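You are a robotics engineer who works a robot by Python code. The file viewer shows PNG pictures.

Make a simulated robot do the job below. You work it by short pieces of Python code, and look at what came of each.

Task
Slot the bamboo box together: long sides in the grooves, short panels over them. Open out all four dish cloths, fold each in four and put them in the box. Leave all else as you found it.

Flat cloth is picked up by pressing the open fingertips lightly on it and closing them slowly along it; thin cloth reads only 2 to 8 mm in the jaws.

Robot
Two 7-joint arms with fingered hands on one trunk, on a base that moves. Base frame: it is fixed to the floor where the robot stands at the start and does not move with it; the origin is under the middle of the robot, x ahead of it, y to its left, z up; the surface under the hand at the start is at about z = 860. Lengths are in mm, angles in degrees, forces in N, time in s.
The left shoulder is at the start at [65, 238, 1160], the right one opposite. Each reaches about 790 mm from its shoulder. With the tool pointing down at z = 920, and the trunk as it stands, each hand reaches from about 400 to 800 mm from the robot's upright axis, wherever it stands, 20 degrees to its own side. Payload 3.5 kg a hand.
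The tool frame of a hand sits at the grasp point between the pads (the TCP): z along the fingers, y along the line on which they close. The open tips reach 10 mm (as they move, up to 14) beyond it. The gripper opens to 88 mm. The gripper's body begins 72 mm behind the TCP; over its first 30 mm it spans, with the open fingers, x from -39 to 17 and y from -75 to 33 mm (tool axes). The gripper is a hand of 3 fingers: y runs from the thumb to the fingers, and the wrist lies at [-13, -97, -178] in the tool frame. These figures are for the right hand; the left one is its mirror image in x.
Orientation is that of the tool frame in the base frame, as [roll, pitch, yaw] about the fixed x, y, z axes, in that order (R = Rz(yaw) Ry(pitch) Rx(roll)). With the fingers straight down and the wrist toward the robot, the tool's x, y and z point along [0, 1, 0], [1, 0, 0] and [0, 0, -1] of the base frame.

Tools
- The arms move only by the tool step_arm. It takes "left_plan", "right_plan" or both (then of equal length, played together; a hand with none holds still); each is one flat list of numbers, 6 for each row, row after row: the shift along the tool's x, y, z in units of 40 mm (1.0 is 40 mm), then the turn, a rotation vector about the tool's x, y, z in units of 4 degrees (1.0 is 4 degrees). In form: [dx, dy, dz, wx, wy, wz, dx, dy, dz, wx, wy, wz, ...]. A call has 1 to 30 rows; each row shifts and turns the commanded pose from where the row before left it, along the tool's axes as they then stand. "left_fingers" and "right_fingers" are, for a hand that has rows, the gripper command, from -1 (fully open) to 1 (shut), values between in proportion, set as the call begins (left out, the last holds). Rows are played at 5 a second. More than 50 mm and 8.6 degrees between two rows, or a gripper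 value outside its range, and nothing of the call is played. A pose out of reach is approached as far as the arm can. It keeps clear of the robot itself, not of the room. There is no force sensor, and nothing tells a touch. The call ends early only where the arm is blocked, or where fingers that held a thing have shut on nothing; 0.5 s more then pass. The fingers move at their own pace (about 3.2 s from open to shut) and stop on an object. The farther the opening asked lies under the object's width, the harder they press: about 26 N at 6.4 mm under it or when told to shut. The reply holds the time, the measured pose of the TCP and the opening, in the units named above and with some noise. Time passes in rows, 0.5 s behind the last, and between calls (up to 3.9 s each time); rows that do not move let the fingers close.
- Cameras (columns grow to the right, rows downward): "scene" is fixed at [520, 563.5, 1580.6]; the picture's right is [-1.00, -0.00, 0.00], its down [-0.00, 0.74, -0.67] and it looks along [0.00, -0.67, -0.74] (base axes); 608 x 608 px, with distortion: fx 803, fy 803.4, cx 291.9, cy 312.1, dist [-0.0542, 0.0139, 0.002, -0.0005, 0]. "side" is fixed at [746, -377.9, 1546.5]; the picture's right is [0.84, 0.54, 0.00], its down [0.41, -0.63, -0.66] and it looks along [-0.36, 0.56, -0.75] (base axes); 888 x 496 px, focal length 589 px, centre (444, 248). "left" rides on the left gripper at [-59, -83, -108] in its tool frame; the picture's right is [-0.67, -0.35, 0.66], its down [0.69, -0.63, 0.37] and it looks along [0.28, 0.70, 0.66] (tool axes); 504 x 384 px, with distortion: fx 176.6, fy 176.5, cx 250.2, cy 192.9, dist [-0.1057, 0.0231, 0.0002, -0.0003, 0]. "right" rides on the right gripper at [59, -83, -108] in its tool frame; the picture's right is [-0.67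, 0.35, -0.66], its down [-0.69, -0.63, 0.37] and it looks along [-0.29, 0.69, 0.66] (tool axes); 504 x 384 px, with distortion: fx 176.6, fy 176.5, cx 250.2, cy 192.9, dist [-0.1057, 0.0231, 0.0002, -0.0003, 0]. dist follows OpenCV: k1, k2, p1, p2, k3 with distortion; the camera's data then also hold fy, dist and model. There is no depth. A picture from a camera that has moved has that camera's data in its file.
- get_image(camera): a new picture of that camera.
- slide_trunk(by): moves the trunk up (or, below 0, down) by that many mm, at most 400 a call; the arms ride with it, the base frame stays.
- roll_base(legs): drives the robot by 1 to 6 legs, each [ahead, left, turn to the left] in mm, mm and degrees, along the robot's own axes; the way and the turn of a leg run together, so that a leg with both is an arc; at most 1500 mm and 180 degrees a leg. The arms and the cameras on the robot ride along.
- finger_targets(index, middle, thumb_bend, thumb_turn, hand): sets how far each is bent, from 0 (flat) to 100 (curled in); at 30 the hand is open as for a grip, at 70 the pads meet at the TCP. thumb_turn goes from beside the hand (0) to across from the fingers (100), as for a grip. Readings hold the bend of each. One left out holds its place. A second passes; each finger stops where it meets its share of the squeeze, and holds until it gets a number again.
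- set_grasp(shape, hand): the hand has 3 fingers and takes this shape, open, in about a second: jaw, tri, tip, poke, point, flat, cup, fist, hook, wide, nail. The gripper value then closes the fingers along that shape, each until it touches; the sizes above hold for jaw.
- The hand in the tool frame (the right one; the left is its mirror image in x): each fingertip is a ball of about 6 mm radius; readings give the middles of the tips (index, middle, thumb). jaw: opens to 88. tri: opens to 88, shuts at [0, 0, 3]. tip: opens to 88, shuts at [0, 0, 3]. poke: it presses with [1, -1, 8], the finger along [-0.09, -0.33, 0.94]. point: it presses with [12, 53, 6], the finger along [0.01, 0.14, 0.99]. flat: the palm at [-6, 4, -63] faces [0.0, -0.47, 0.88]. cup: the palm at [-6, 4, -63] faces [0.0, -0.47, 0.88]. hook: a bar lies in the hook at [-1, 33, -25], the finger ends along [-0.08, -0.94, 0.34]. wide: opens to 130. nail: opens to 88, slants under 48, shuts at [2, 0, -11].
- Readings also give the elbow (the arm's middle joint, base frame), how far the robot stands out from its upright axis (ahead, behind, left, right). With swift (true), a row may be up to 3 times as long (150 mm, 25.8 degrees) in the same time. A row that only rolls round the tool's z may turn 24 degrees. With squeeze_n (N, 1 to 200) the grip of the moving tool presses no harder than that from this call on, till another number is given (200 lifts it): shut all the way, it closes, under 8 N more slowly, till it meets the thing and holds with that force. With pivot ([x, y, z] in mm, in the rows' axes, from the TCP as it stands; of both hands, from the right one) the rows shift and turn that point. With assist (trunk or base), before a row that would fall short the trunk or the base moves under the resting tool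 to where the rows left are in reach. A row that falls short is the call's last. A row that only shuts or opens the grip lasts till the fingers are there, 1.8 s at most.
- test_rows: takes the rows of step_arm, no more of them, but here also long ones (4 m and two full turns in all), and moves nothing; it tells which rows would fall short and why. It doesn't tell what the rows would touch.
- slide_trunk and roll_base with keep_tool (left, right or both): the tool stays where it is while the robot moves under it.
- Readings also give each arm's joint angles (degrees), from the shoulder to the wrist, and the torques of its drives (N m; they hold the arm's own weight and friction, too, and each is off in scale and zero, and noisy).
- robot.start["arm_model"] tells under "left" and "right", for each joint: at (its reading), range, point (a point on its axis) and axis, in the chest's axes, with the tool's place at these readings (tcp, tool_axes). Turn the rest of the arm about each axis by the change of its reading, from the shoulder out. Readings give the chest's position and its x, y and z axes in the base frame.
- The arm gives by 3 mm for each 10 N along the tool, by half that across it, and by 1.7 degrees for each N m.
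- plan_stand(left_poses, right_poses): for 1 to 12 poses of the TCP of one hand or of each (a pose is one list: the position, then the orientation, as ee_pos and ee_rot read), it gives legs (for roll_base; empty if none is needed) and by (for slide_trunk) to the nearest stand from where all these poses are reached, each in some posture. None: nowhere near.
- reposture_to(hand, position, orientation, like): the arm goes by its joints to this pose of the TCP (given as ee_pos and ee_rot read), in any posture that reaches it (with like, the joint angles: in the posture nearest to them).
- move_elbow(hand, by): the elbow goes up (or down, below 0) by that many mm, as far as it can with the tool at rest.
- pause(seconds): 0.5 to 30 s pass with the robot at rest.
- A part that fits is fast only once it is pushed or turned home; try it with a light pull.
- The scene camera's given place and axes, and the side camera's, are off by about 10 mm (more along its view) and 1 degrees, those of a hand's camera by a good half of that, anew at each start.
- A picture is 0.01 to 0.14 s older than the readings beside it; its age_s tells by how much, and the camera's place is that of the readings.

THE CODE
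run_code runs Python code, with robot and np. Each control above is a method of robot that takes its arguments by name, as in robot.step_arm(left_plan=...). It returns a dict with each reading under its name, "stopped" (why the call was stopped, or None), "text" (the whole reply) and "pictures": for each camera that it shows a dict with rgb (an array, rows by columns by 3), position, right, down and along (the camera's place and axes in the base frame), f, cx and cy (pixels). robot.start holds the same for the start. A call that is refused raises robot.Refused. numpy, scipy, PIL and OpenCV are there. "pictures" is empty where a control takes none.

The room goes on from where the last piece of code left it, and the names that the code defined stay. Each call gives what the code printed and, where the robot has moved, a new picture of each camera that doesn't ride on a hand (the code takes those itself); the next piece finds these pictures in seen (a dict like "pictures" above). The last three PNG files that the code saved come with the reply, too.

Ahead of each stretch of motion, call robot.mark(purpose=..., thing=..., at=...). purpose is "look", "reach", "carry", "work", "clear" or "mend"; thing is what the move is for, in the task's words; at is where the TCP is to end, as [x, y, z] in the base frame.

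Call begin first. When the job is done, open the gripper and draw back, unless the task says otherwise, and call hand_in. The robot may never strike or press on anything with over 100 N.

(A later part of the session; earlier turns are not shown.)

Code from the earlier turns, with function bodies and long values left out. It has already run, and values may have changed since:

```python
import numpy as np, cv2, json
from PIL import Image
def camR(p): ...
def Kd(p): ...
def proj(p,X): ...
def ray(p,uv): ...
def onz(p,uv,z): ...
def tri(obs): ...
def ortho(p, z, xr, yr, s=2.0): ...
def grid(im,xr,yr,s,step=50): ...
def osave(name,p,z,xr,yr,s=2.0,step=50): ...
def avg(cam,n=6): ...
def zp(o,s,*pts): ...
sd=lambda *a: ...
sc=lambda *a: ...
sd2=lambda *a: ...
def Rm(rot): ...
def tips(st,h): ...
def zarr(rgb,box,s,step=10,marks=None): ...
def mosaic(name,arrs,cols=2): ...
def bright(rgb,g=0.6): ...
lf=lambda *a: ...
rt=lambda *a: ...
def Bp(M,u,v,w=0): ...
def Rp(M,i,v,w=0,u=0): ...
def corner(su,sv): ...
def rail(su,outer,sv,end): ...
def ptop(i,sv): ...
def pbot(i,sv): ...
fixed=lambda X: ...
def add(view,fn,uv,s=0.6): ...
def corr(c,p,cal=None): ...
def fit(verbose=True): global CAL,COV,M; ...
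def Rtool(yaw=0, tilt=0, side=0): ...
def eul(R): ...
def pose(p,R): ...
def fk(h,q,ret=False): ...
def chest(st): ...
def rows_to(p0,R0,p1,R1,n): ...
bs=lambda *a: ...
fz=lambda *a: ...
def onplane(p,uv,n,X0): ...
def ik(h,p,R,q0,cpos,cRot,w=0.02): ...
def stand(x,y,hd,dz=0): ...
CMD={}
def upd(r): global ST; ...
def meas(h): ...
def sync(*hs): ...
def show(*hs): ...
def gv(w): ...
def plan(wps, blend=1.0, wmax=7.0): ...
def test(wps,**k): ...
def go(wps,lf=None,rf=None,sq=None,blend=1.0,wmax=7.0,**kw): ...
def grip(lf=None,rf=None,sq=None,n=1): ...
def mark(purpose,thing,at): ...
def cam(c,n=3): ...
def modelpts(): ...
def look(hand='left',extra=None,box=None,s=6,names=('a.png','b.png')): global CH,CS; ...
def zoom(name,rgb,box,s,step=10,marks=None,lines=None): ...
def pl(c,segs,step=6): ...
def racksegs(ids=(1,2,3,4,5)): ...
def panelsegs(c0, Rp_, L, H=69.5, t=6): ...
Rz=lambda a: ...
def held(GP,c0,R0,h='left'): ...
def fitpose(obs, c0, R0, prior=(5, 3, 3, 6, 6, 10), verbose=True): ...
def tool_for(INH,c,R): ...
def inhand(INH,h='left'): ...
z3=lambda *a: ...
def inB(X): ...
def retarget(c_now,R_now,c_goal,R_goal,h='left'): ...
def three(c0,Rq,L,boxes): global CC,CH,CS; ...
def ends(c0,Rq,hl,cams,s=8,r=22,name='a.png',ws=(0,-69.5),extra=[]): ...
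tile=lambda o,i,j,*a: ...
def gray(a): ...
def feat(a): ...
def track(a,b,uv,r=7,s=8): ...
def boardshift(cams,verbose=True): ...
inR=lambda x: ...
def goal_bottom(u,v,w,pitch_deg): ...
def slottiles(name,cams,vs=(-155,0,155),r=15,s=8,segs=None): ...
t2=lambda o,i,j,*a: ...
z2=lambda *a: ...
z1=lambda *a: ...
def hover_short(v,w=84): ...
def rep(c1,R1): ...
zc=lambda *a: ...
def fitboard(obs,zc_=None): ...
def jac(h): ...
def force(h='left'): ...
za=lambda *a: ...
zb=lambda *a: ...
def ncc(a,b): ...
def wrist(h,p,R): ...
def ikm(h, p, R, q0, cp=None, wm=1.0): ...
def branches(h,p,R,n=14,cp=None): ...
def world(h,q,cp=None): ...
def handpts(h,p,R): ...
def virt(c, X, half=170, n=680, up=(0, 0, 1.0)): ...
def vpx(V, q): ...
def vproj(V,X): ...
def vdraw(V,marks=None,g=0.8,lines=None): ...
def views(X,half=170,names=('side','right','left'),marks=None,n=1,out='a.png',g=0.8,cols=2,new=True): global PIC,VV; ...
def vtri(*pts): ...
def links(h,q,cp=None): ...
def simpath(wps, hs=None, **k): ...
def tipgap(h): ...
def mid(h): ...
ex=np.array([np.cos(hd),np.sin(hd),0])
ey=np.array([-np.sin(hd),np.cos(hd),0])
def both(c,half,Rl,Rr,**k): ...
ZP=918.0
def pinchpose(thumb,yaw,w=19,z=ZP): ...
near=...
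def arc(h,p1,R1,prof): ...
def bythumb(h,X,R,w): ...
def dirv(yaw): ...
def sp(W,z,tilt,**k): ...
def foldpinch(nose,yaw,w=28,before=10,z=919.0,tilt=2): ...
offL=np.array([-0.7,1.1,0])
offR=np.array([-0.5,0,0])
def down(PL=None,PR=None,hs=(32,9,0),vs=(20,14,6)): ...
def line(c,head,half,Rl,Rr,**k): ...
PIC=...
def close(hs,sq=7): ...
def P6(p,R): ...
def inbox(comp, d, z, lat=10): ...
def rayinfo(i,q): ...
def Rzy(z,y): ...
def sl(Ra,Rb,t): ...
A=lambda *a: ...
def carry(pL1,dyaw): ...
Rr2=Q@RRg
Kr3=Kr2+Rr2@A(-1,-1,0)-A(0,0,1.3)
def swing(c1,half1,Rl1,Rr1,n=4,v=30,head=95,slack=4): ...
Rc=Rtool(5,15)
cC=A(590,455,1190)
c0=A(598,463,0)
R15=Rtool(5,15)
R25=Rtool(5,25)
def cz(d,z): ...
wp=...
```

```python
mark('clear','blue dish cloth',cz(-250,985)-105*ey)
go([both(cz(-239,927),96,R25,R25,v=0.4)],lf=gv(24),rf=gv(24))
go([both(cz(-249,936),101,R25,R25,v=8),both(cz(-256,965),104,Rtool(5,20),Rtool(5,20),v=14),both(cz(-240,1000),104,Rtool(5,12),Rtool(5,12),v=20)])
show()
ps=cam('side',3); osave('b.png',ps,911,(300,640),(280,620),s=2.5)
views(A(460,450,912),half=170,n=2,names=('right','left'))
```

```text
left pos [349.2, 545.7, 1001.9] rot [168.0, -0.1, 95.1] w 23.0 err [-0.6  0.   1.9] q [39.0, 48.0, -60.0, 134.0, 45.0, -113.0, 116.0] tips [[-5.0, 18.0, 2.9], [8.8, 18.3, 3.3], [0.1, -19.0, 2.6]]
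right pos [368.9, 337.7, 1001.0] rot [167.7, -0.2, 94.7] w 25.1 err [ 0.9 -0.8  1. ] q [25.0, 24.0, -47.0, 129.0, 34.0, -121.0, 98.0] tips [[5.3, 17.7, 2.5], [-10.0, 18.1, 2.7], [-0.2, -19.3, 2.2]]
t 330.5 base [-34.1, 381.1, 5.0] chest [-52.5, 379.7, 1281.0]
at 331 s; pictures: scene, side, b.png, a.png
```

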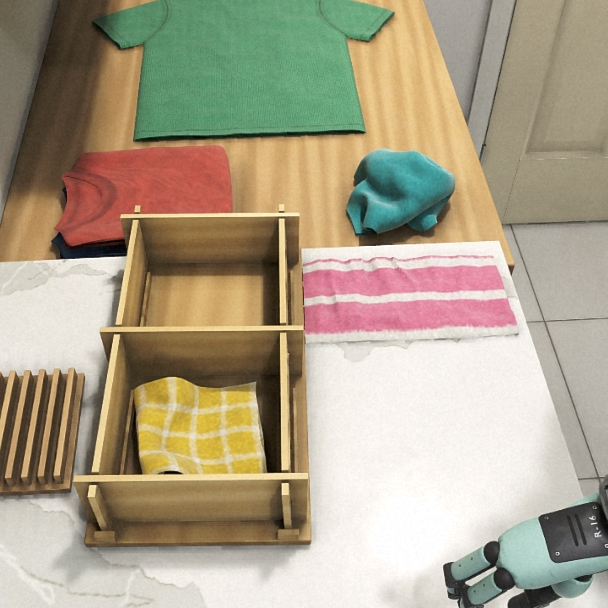

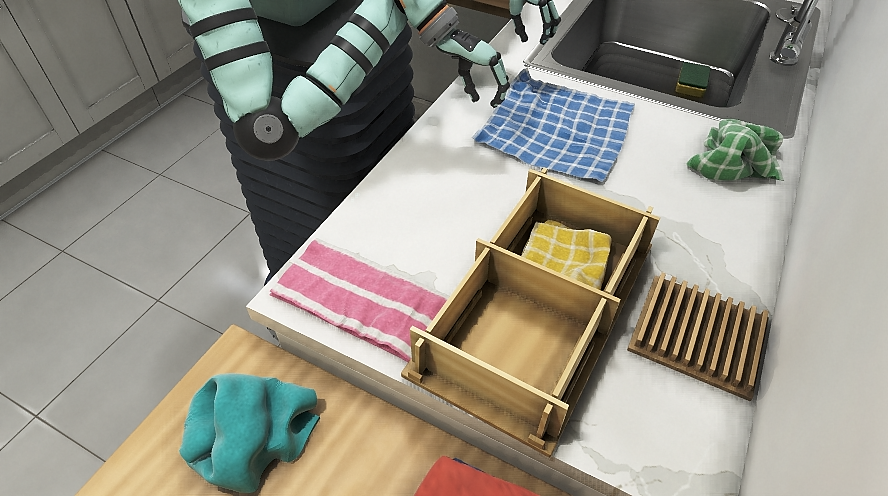

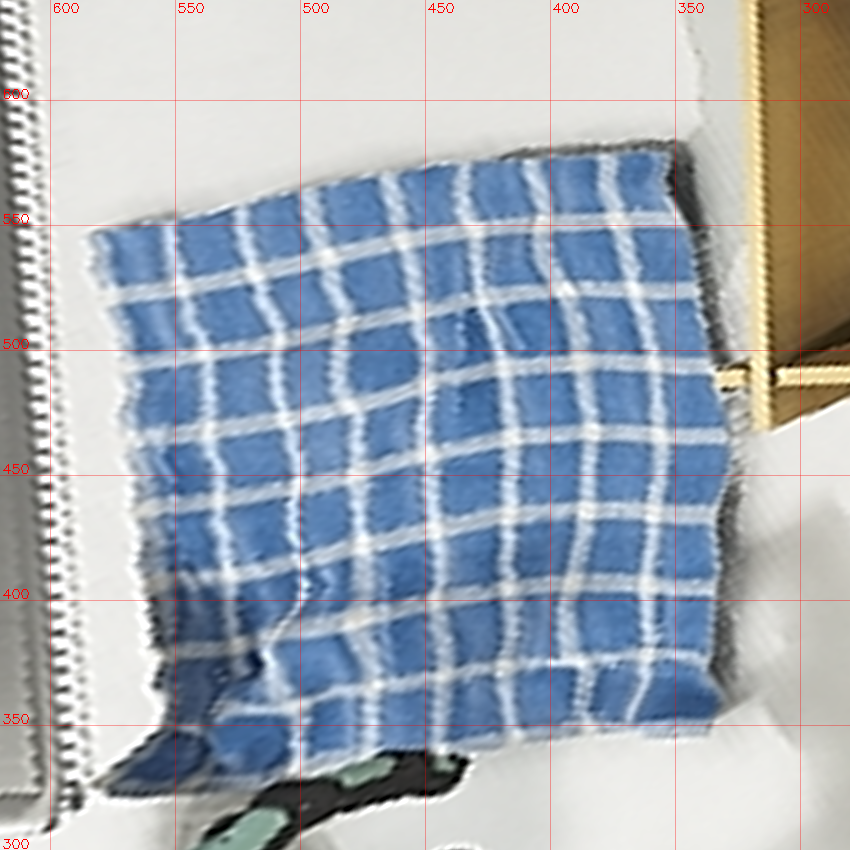

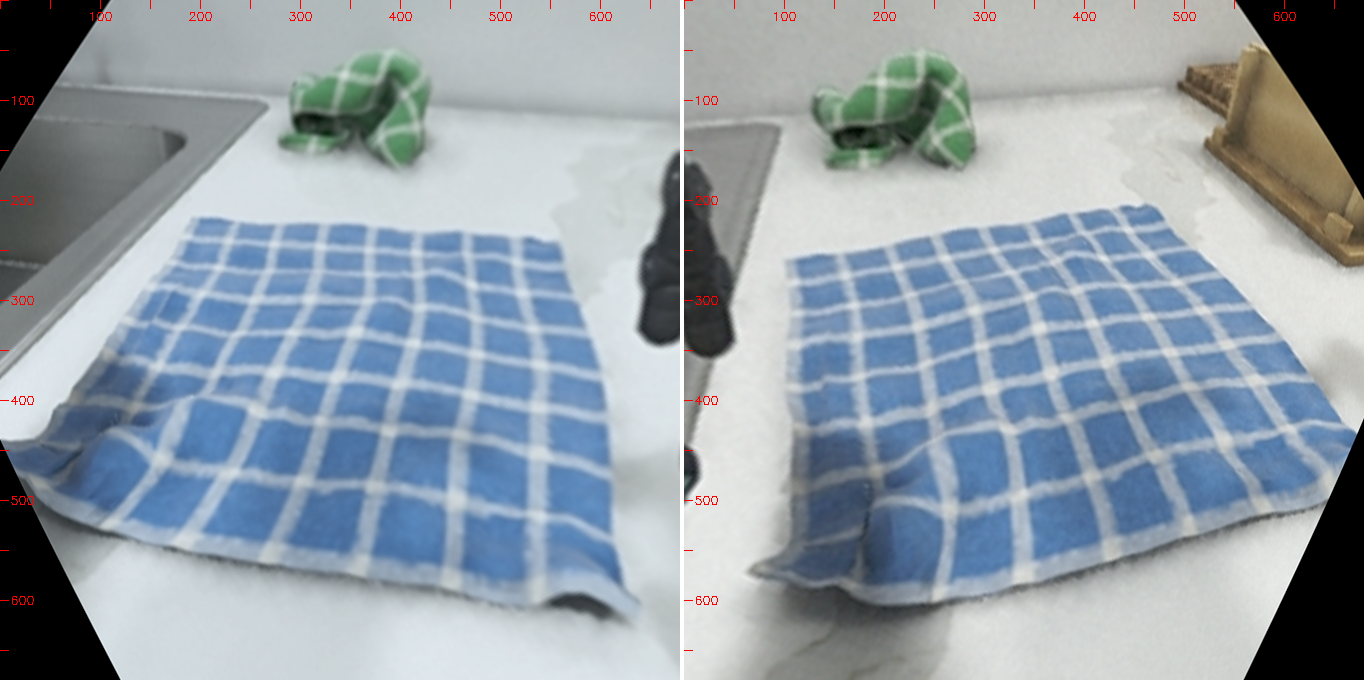

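```python
ims=[grid(ortho(PIC[k],911.5,(310,610),(310,610),2.25),(310,610),(310,610),2.25,50) for k in ('left','right')]
Image.fromarray(np.hstack(ims)).save('a.png'); print(offL,offR,ZP)
```

```text
[-0.7  1.1  0. ] [-0.5  0.   0. ] 918.0
at 331 s; pictures: a.png
```

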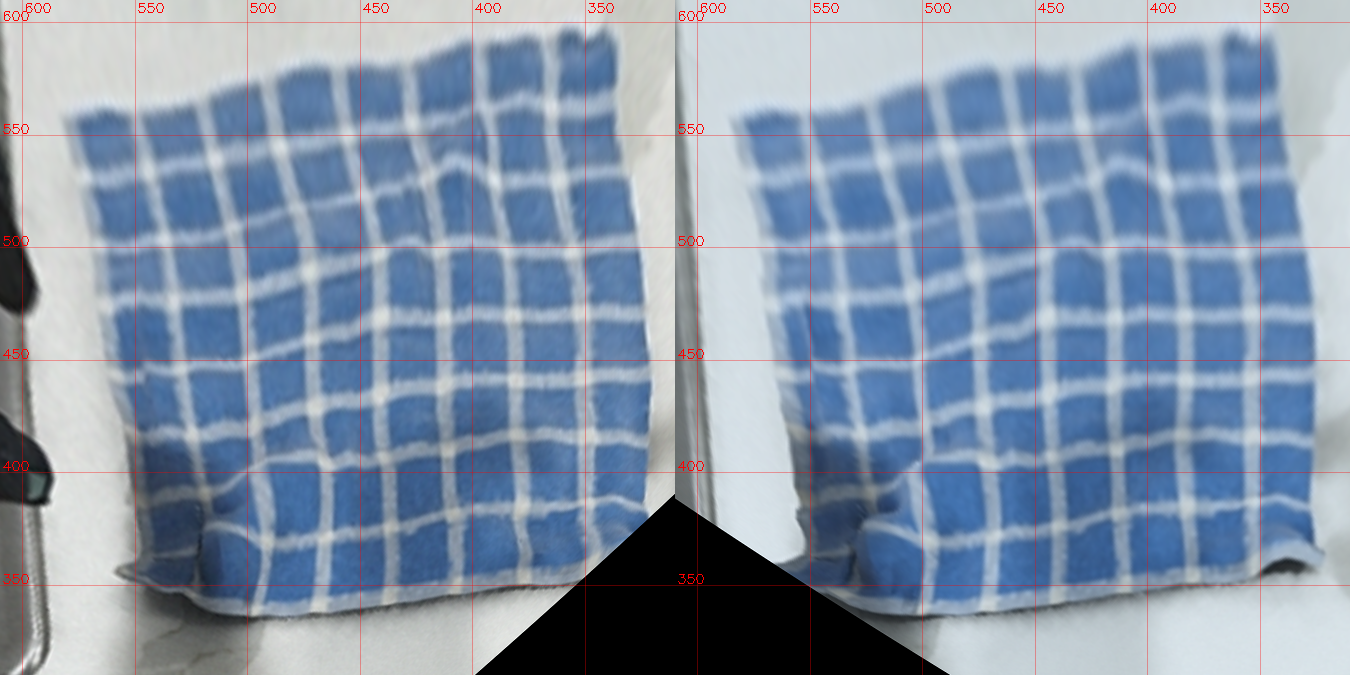

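```python
PL=(A(439.5,535,919),Rtool(7.5,2)); PR=(A(464.5,354,919),Rtool(8,2))
wp=down(PL,PR,hs=(38,9,0),vs=(24,14,6))
if test(wp):
    simpath(wp); mark('reach','blue dish cloth mid-line',PR[0])
    go(wp,lf=gv(48),rf=gv(48)); show()
    close(['left','right'],sq=7); show(); near();
```

```text
10 rows: every row is in reach
left lowest elbow [ 179.  775. 1121.] min wrist z 1093.0 max err 0.0 end q [ 46.  38. -63. 102.  45. -90. 101.]
right lowest elbow [ 170.   65. 1036.] min wrist z 1093.0 max err 0.0 end q [ 37.  24. -47.  96.  38. -92.  83.]
left pos [437.7, 536.7, 921.7] rot [178.1, -0.2, 97.7] w 47.0 err [-1.1  0.6  2.7] q [46.0, 38.0, -62.0, 103.0, 46.0, -92.0, 102.0] tips [[-4.9, 28.9, 3.6], [9.0, 29.9, 2.8], [0.4, -30.5, 2.1]]
right pos [465.0, 353.1, 921.2] rot [177.9, -0.1, 97.9] w 46.2 err [ 1.  -0.9  2.2] q [37.0, 24.0, -47.0, 97.0, 38.0, -93.0, 83.0] tips [[5.1, 29.8, 3.3], [-10.4, 28.3, 2.4], [-0.2, -30.2, 1.2]]
t 332.8 base [-34.1, 381.1, 5.0] chest [-52.1, 379.6, 1280.9]
gap [2.6, 12.6] 335.5
left pos [437.5, 536.4, 921.7] rot [178.0, -0.2, 97.7] w 0.0 err [-1.3  0.3  2.7] q [46.0, 38.0, -62.0, 103.0, 46.0, -92.0, 102.0] tips [[-6.6, -0.6, 3.0], [9.2, -2.2, 2.3], [0.5, -4.0, 2.9]]
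right pos [464.9, 353.1, 921.5] rot [177.9, -0.1, 97.9] w 0.0 err [ 0.9 -0.9  2.5] q [37.0, 24.0, -47.0, 97.0, 38.0, -93.0, 83.0] tips [[4.4, 0.4, 3.3], [-10.2, 0.5, 4.0], [-0.4, -12.2, 1.8]]
t 335.5 base [-34.1, 381.1, 5.0] chest [-52.7, 379.5, 1280.7]
at 336 s; pictures: scene, side, a.png
```

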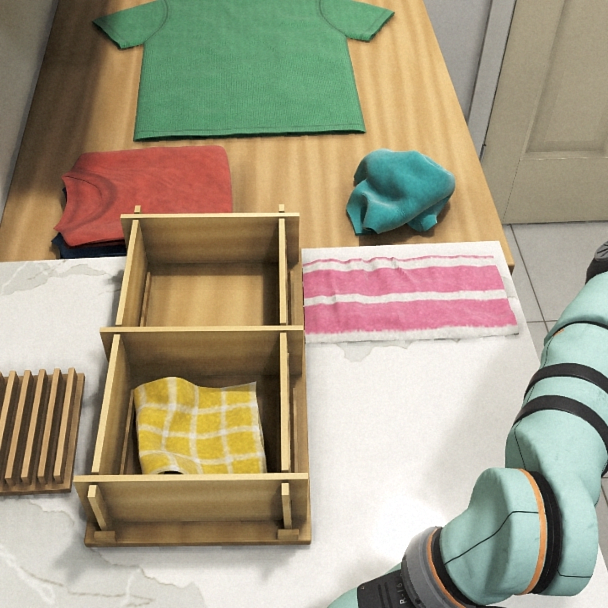

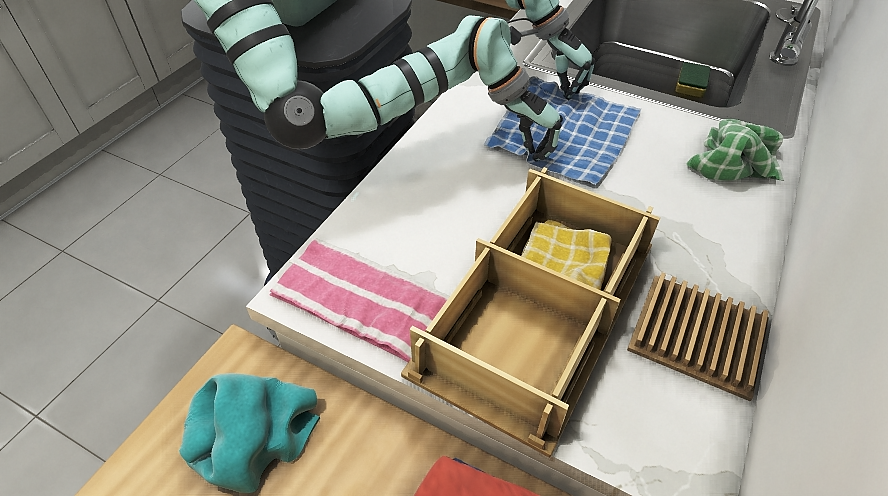

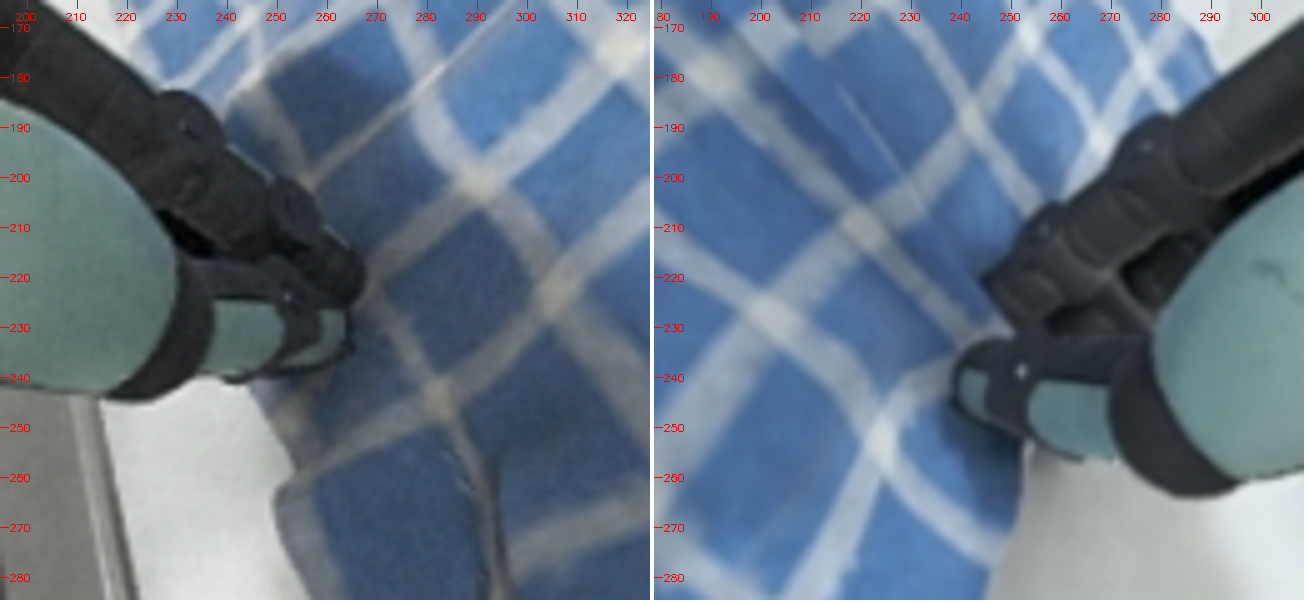

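```python
PIC={k:cam(k,2) for k in ('left','right','side')}
ims=[grid(ortho(PIC[k],913,(310,610),(310,610),2.25),(310,610),(310,610),2.25,50) for k in ('left','right','side')]
mosaic('a.png',ims)
```

```text
at 336 s; pictures: a.png
```

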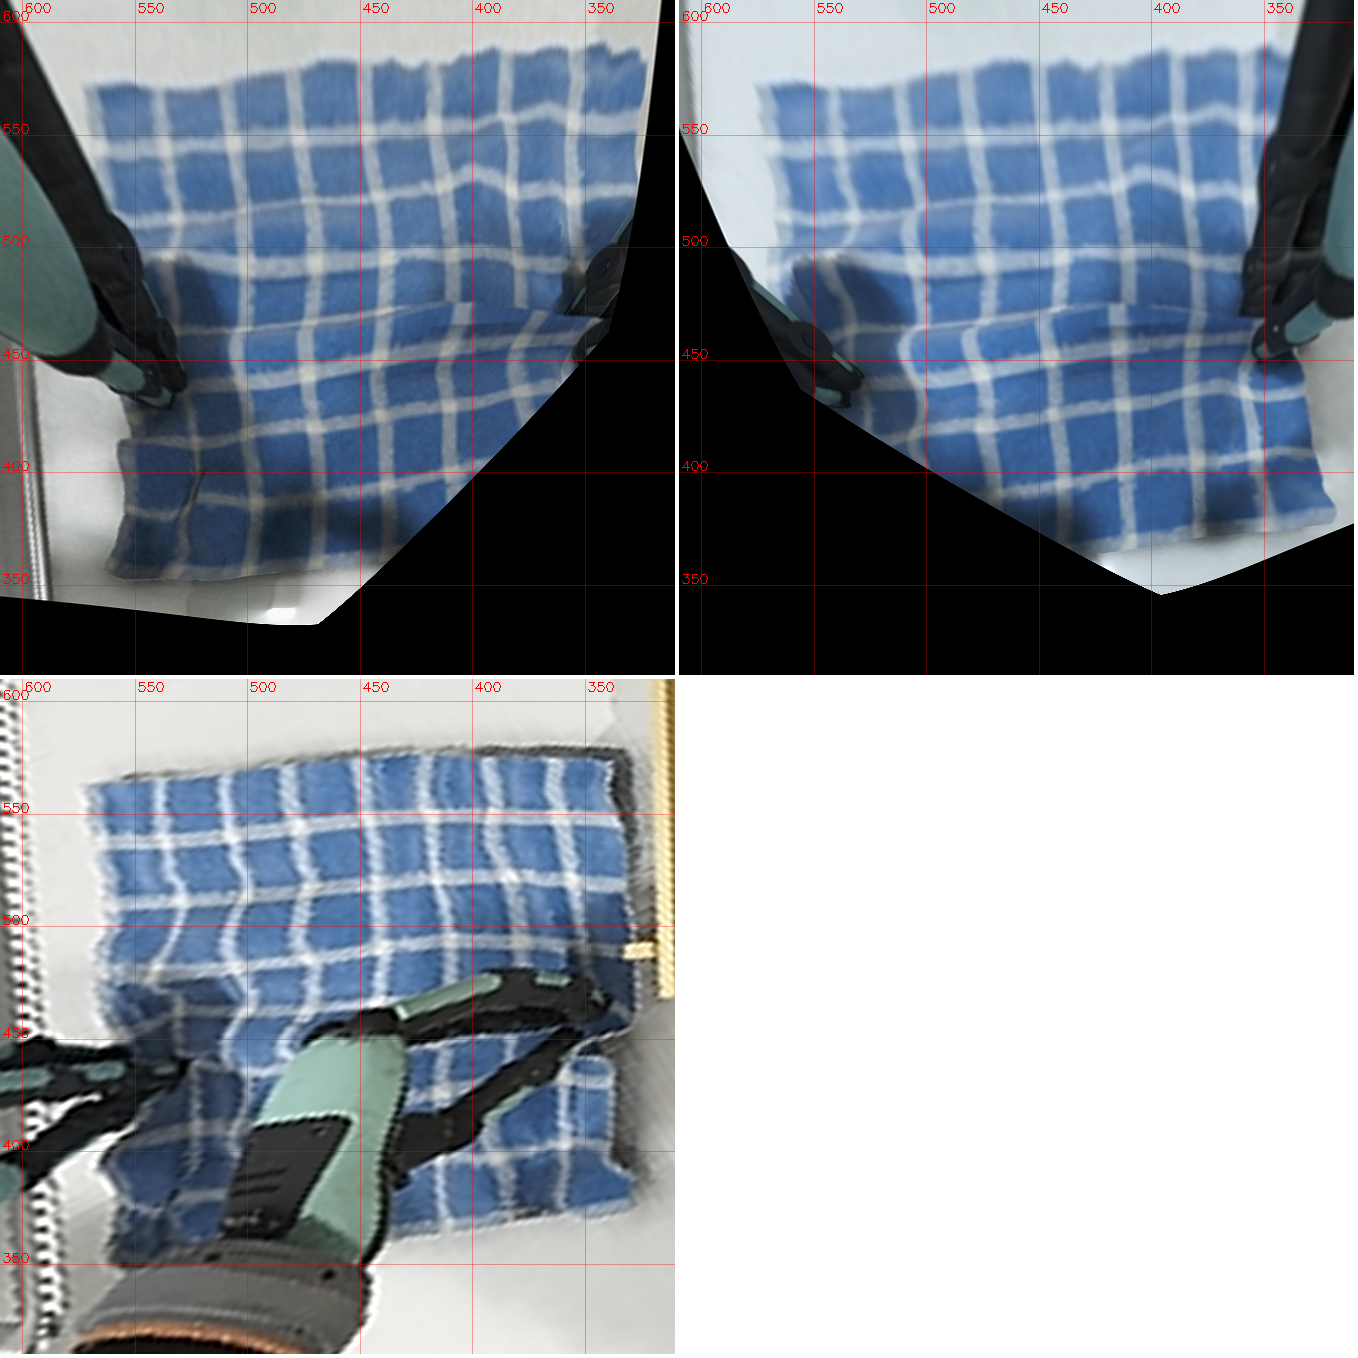

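```python
mark('mend','blue dish cloth mid-line',(467,354,930))
go([dict(left=(A(445,536,930),Rtool(7.5,0)),right=CMD['right'],v=2.5)],lf=gv(42),rf=gv(42))
go([dict(left=(A(456,537,933),Rtool(5,0)),right=(A(467,354,933),Rtool(6,0)),v=7)])
show()
PIC={k:cam(k,2) for k in ('left','right','side')}
ims=[grid(ortho(PIC[k],913,(310,610),(310,610),2.25),(310,610),(310,610),2.25,50) for k in ('left','right','side')]
mosaic('a.png',ims)
```

```text
left pos [455.0, 537.3, 934.7] rot [-180.0, 0.0, 95.0] w 41.9 err [-1.   0.3  1.7] q [49.0, 38.0, -61.0, 100.0, 51.0, -89.0, 96.0] tips [[-5.1, 27.5, 4.3], [8.2, 27.1, 3.0], [0.0, -28.0, 1.7]]
right pos [467.2, 352.9, 934.6] rot [179.6, -0.2, 96.1] w 42.4 err [ 0.2 -1.1  1.6] q [38.0, 23.0, -45.0, 98.0, 42.0, -98.0, 85.0] tips [[4.2, 26.6, 2.8], [-9.2, 27.7, 3.5], [-0.4, -26.9, 1.9]]
t 339.5 base [-34.1, 381.1, 5.0] chest [-51.4, 379.7, 1280.8]
at 340 s; pictures: scene, side, a.png
```

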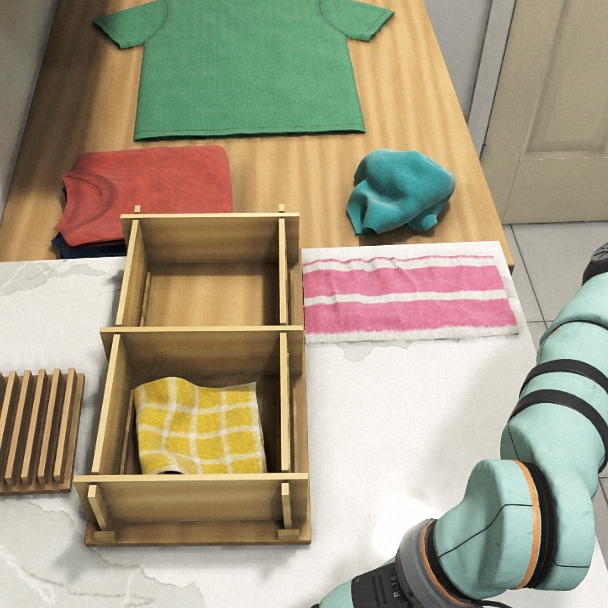

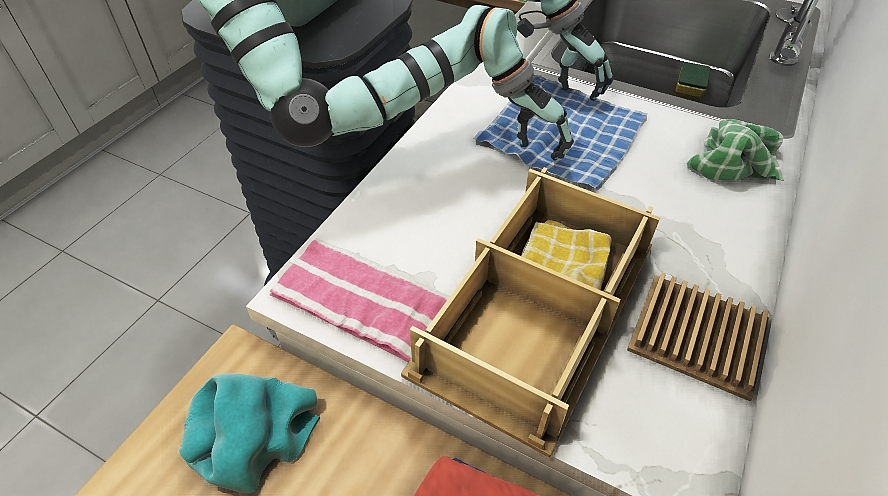

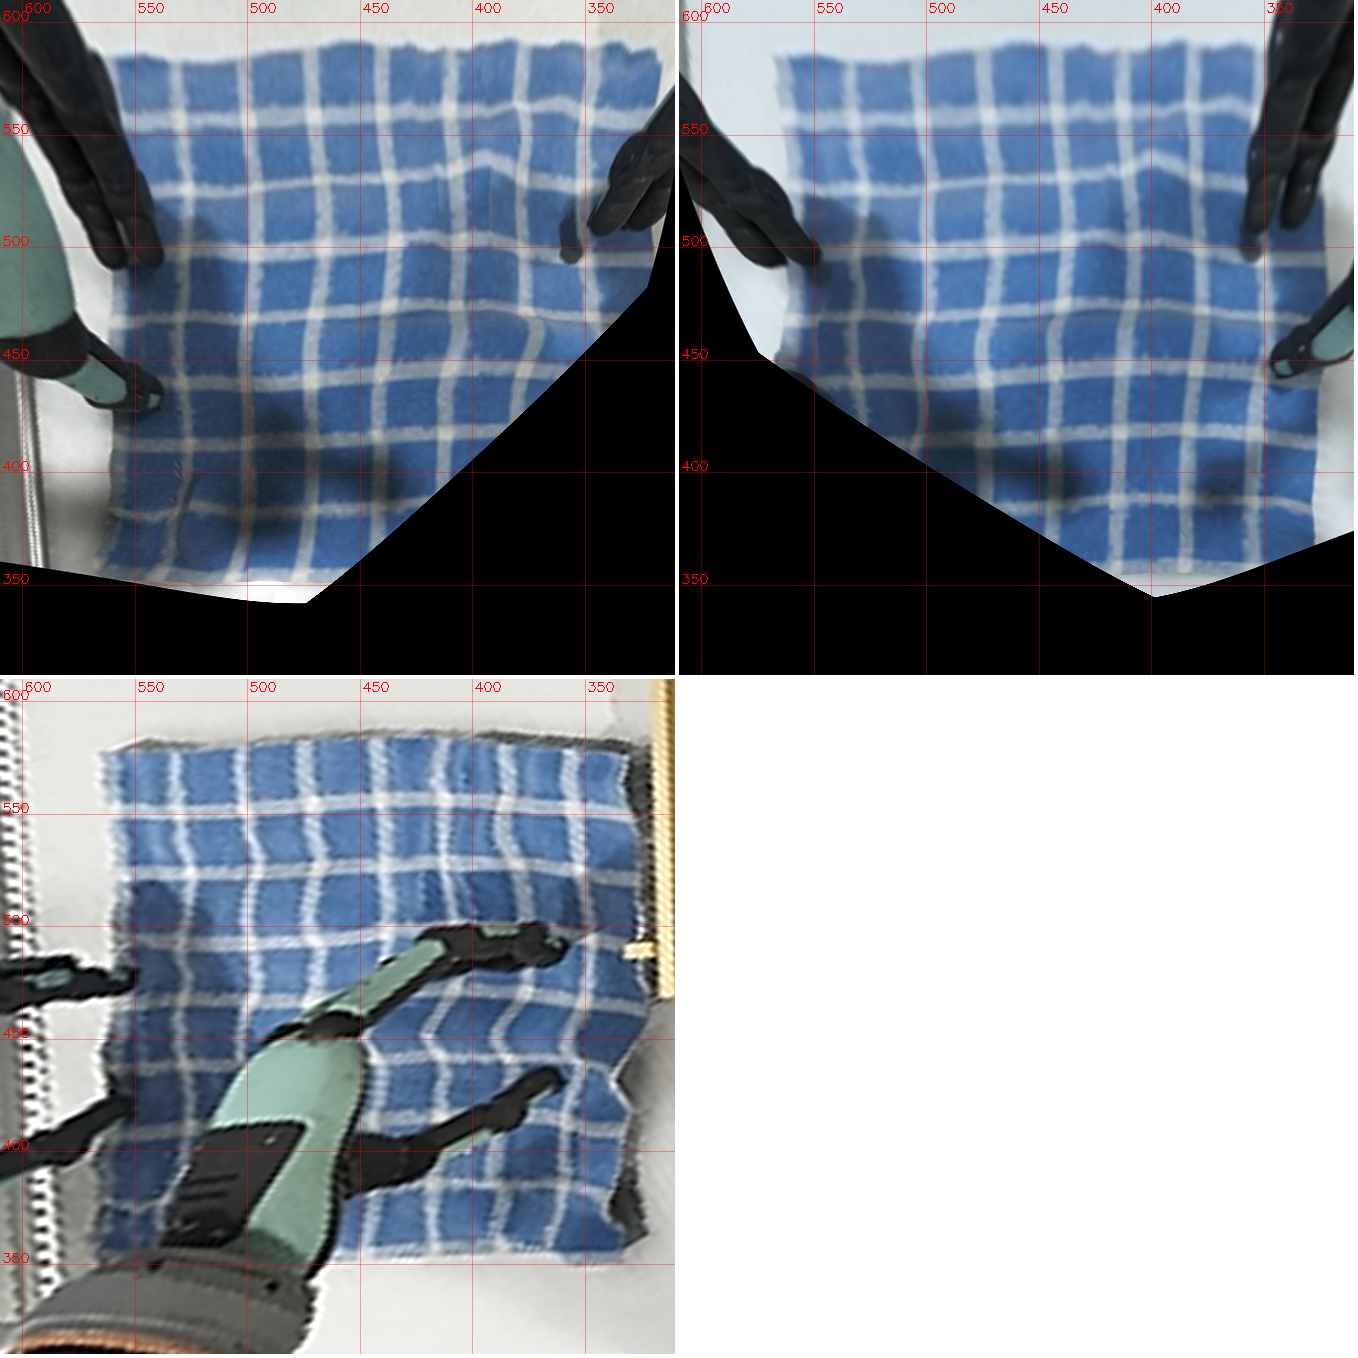

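```python
PL=(A(467,530.5,917.8),Rtool(-1,0.3)); PR=(A(468,353.5,917.8),Rtool(1,0.3))
mark('reach','blue dish cloth mid-line',PR[0])
go(down(PL,PR,hs=(10,0),vs=(9,5))); show()
close(['left','right'],sq=7); show()
PIC={k:cam(k,2) for k in ('left','right','side')}
ims=[grid(ortho(PIC[k],913,(310,610),(310,610),2.25),(310,610),(310,610),2.25,50) for k in ('left','right','side')]
mosaic('a.png',ims)
```

```text
left pos [465.6, 531.7, 920.6] rot [179.7, 0.0, 89.2] w 42.2 err [-0.7  0.1  2.8] q [49.0, 38.0, -62.0, 96.0, 49.0, -80.0, 87.0] tips [[-5.0, 26.6, 2.7], [8.2, 27.1, 3.0], [0.0, -28.0, 1.7]]
right pos [467.8, 352.6, 920.4] rot [179.8, -0.2, 91.0] w 42.4 err [ 0.3 -0.9  2.6] q [37.0, 20.0, -45.0, 95.0, 39.0, -100.0, 89.0] tips [[4.2, 26.6, 2.8], [-9.2, 27.7, 3.5], [-0.4, -26.9, 1.9]]
t 341.0 base [-34.1, 381.1, 5.0] chest [-52.2, 379.6, 1280.8]
gap [12.9, 13.6] 344.0
left pos [465.1, 531.3, 921.6] rot [179.8, 0.0, 89.2] w 0.0 err [-1.2 -0.3  3.8] q [50.0, 38.0, -62.0, 96.0, 49.0, -80.0, 87.0] tips [[-5.4, 2.7, 3.6], [9.2, 2.8, 3.4], [0.9, -10.2, 2.9]]
right pos [467.3, 353.4, 921.9] rot [179.8, -0.3, 91.0] w 0.0 err [-0.2 -0.1  4.1] q [37.0, 20.0, -45.0, 95.0, 39.0, -100.0, 89.0] tips [[6.1, 5.6, 3.5], [-10.3, 3.0, 4.0], [0.4, -9.3, 4.3]]
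t 344.0 base [-34.1, 381.1, 5.0] chest [-53.3, 379.7, 1280.8]
at 344 s; pictures: scene, side, a.png
```

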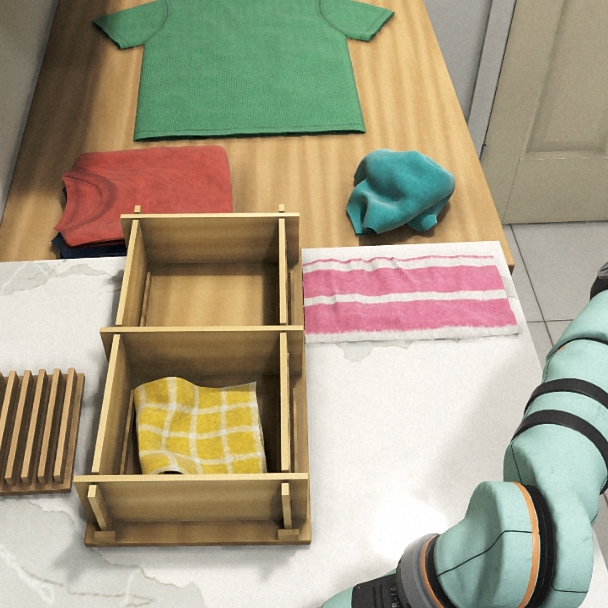

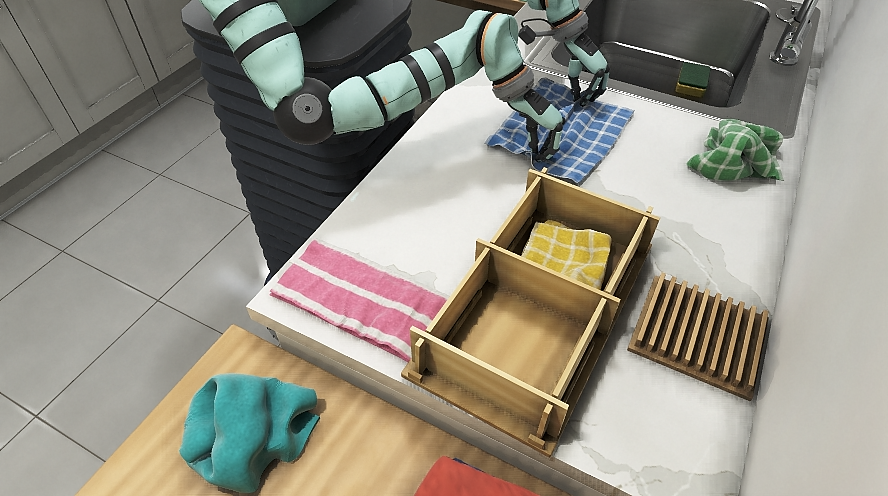

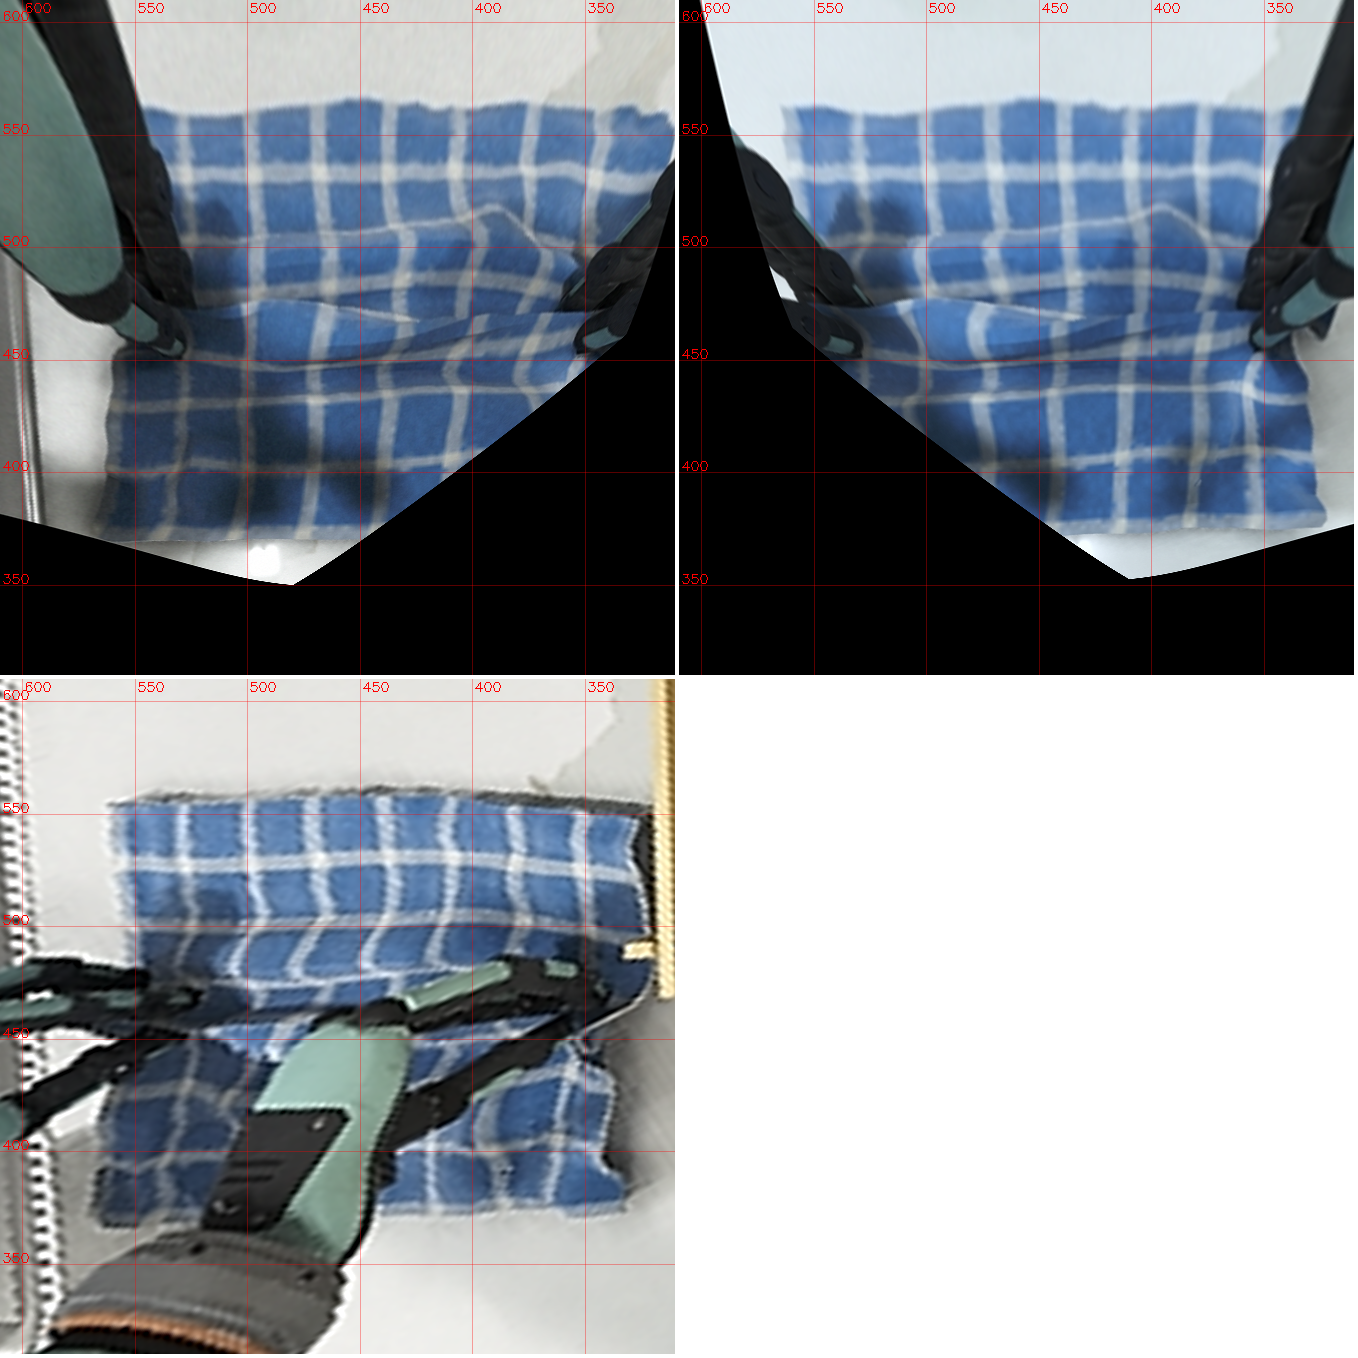

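```python
def two(x,z,tilt,v,half=89.5,yc=442,yaw=0): 
    c=A(x,yc,z); d=dirv(90+yaw); return dict(left=(c+half*d,Rtool(yaw-1,tilt)),right=(c-half*d,Rtool(yaw+1,tilt)),v=v)
mark('work','blue dish cloth (first fold)',(515,352,1070))
go([two(468,945,0.3,9),two(478,1015,3,18),two(515,1068,6,18,half=90.5)])
print(tipgap('left'),tipgap('right'))
views(A(515,442,1010),half=150,n=1)
```

```text
12.0 12.8
at 348 s; pictures: scene, side, a.png
```

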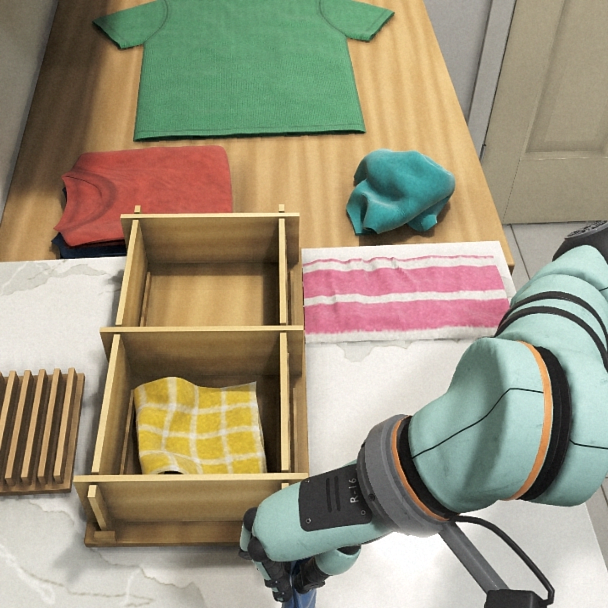

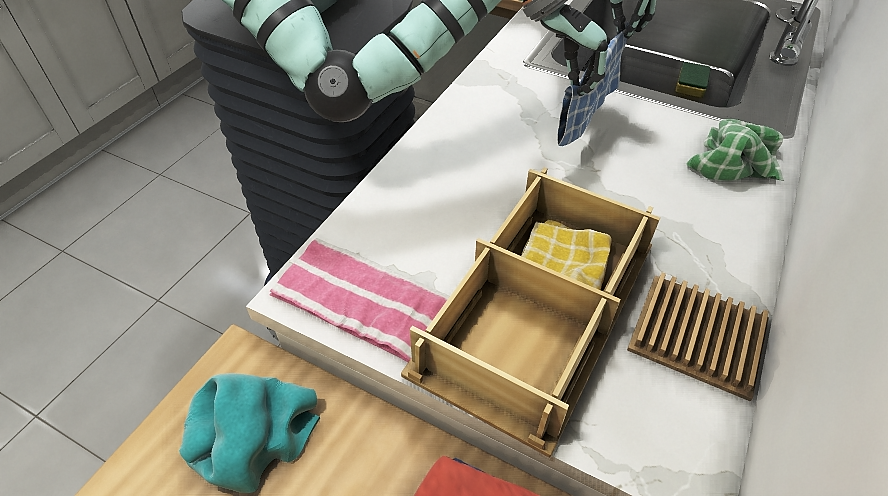

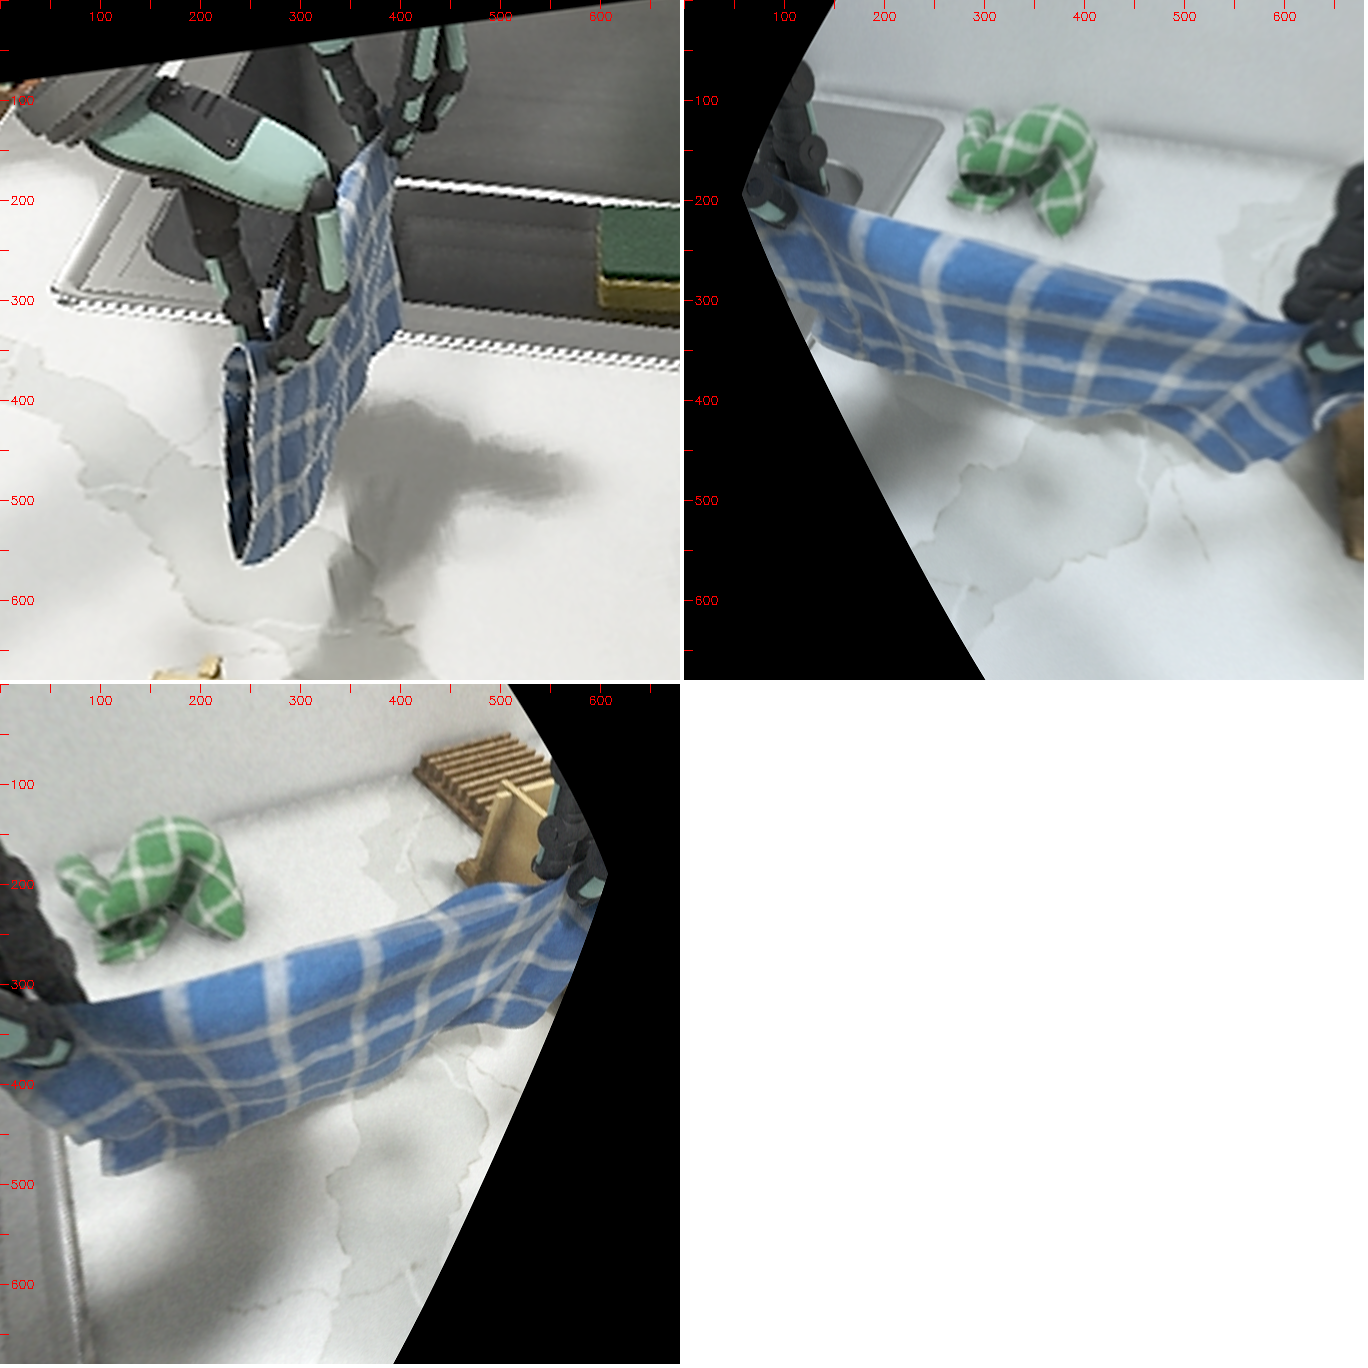

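```python
x0=520
wp=[two(x0,1032,8,16,half=90.5),two(x0-44,1008,12,18,half=90.5),two(x0-114,940,22,20,half=90.5),two(x0-126,926.5,24,9,half=90.5)]
simpath(wp); mark('work','blue dish cloth (first fold)',(x0-126,351.5,926.5))
go(wp); print(tipgap('left'),tipgap('right'))
views(A(450,442,915),half=150,n=1)
```

```text
left lowest elbow [ 116.  807. 1090.] min wrist z 1050.0 max err 0.0 end q [ 33.  43. -67. 117.   8. -82. 107.]
right lowest elbow [ 161.   58. 1031.] min wrist z 1050.0 max err 0.0 end q [  26.   26.  -62.  113.    5. -101.  108.]
11.0 12.8
at 351 s; pictures: scene, side, a.png
```

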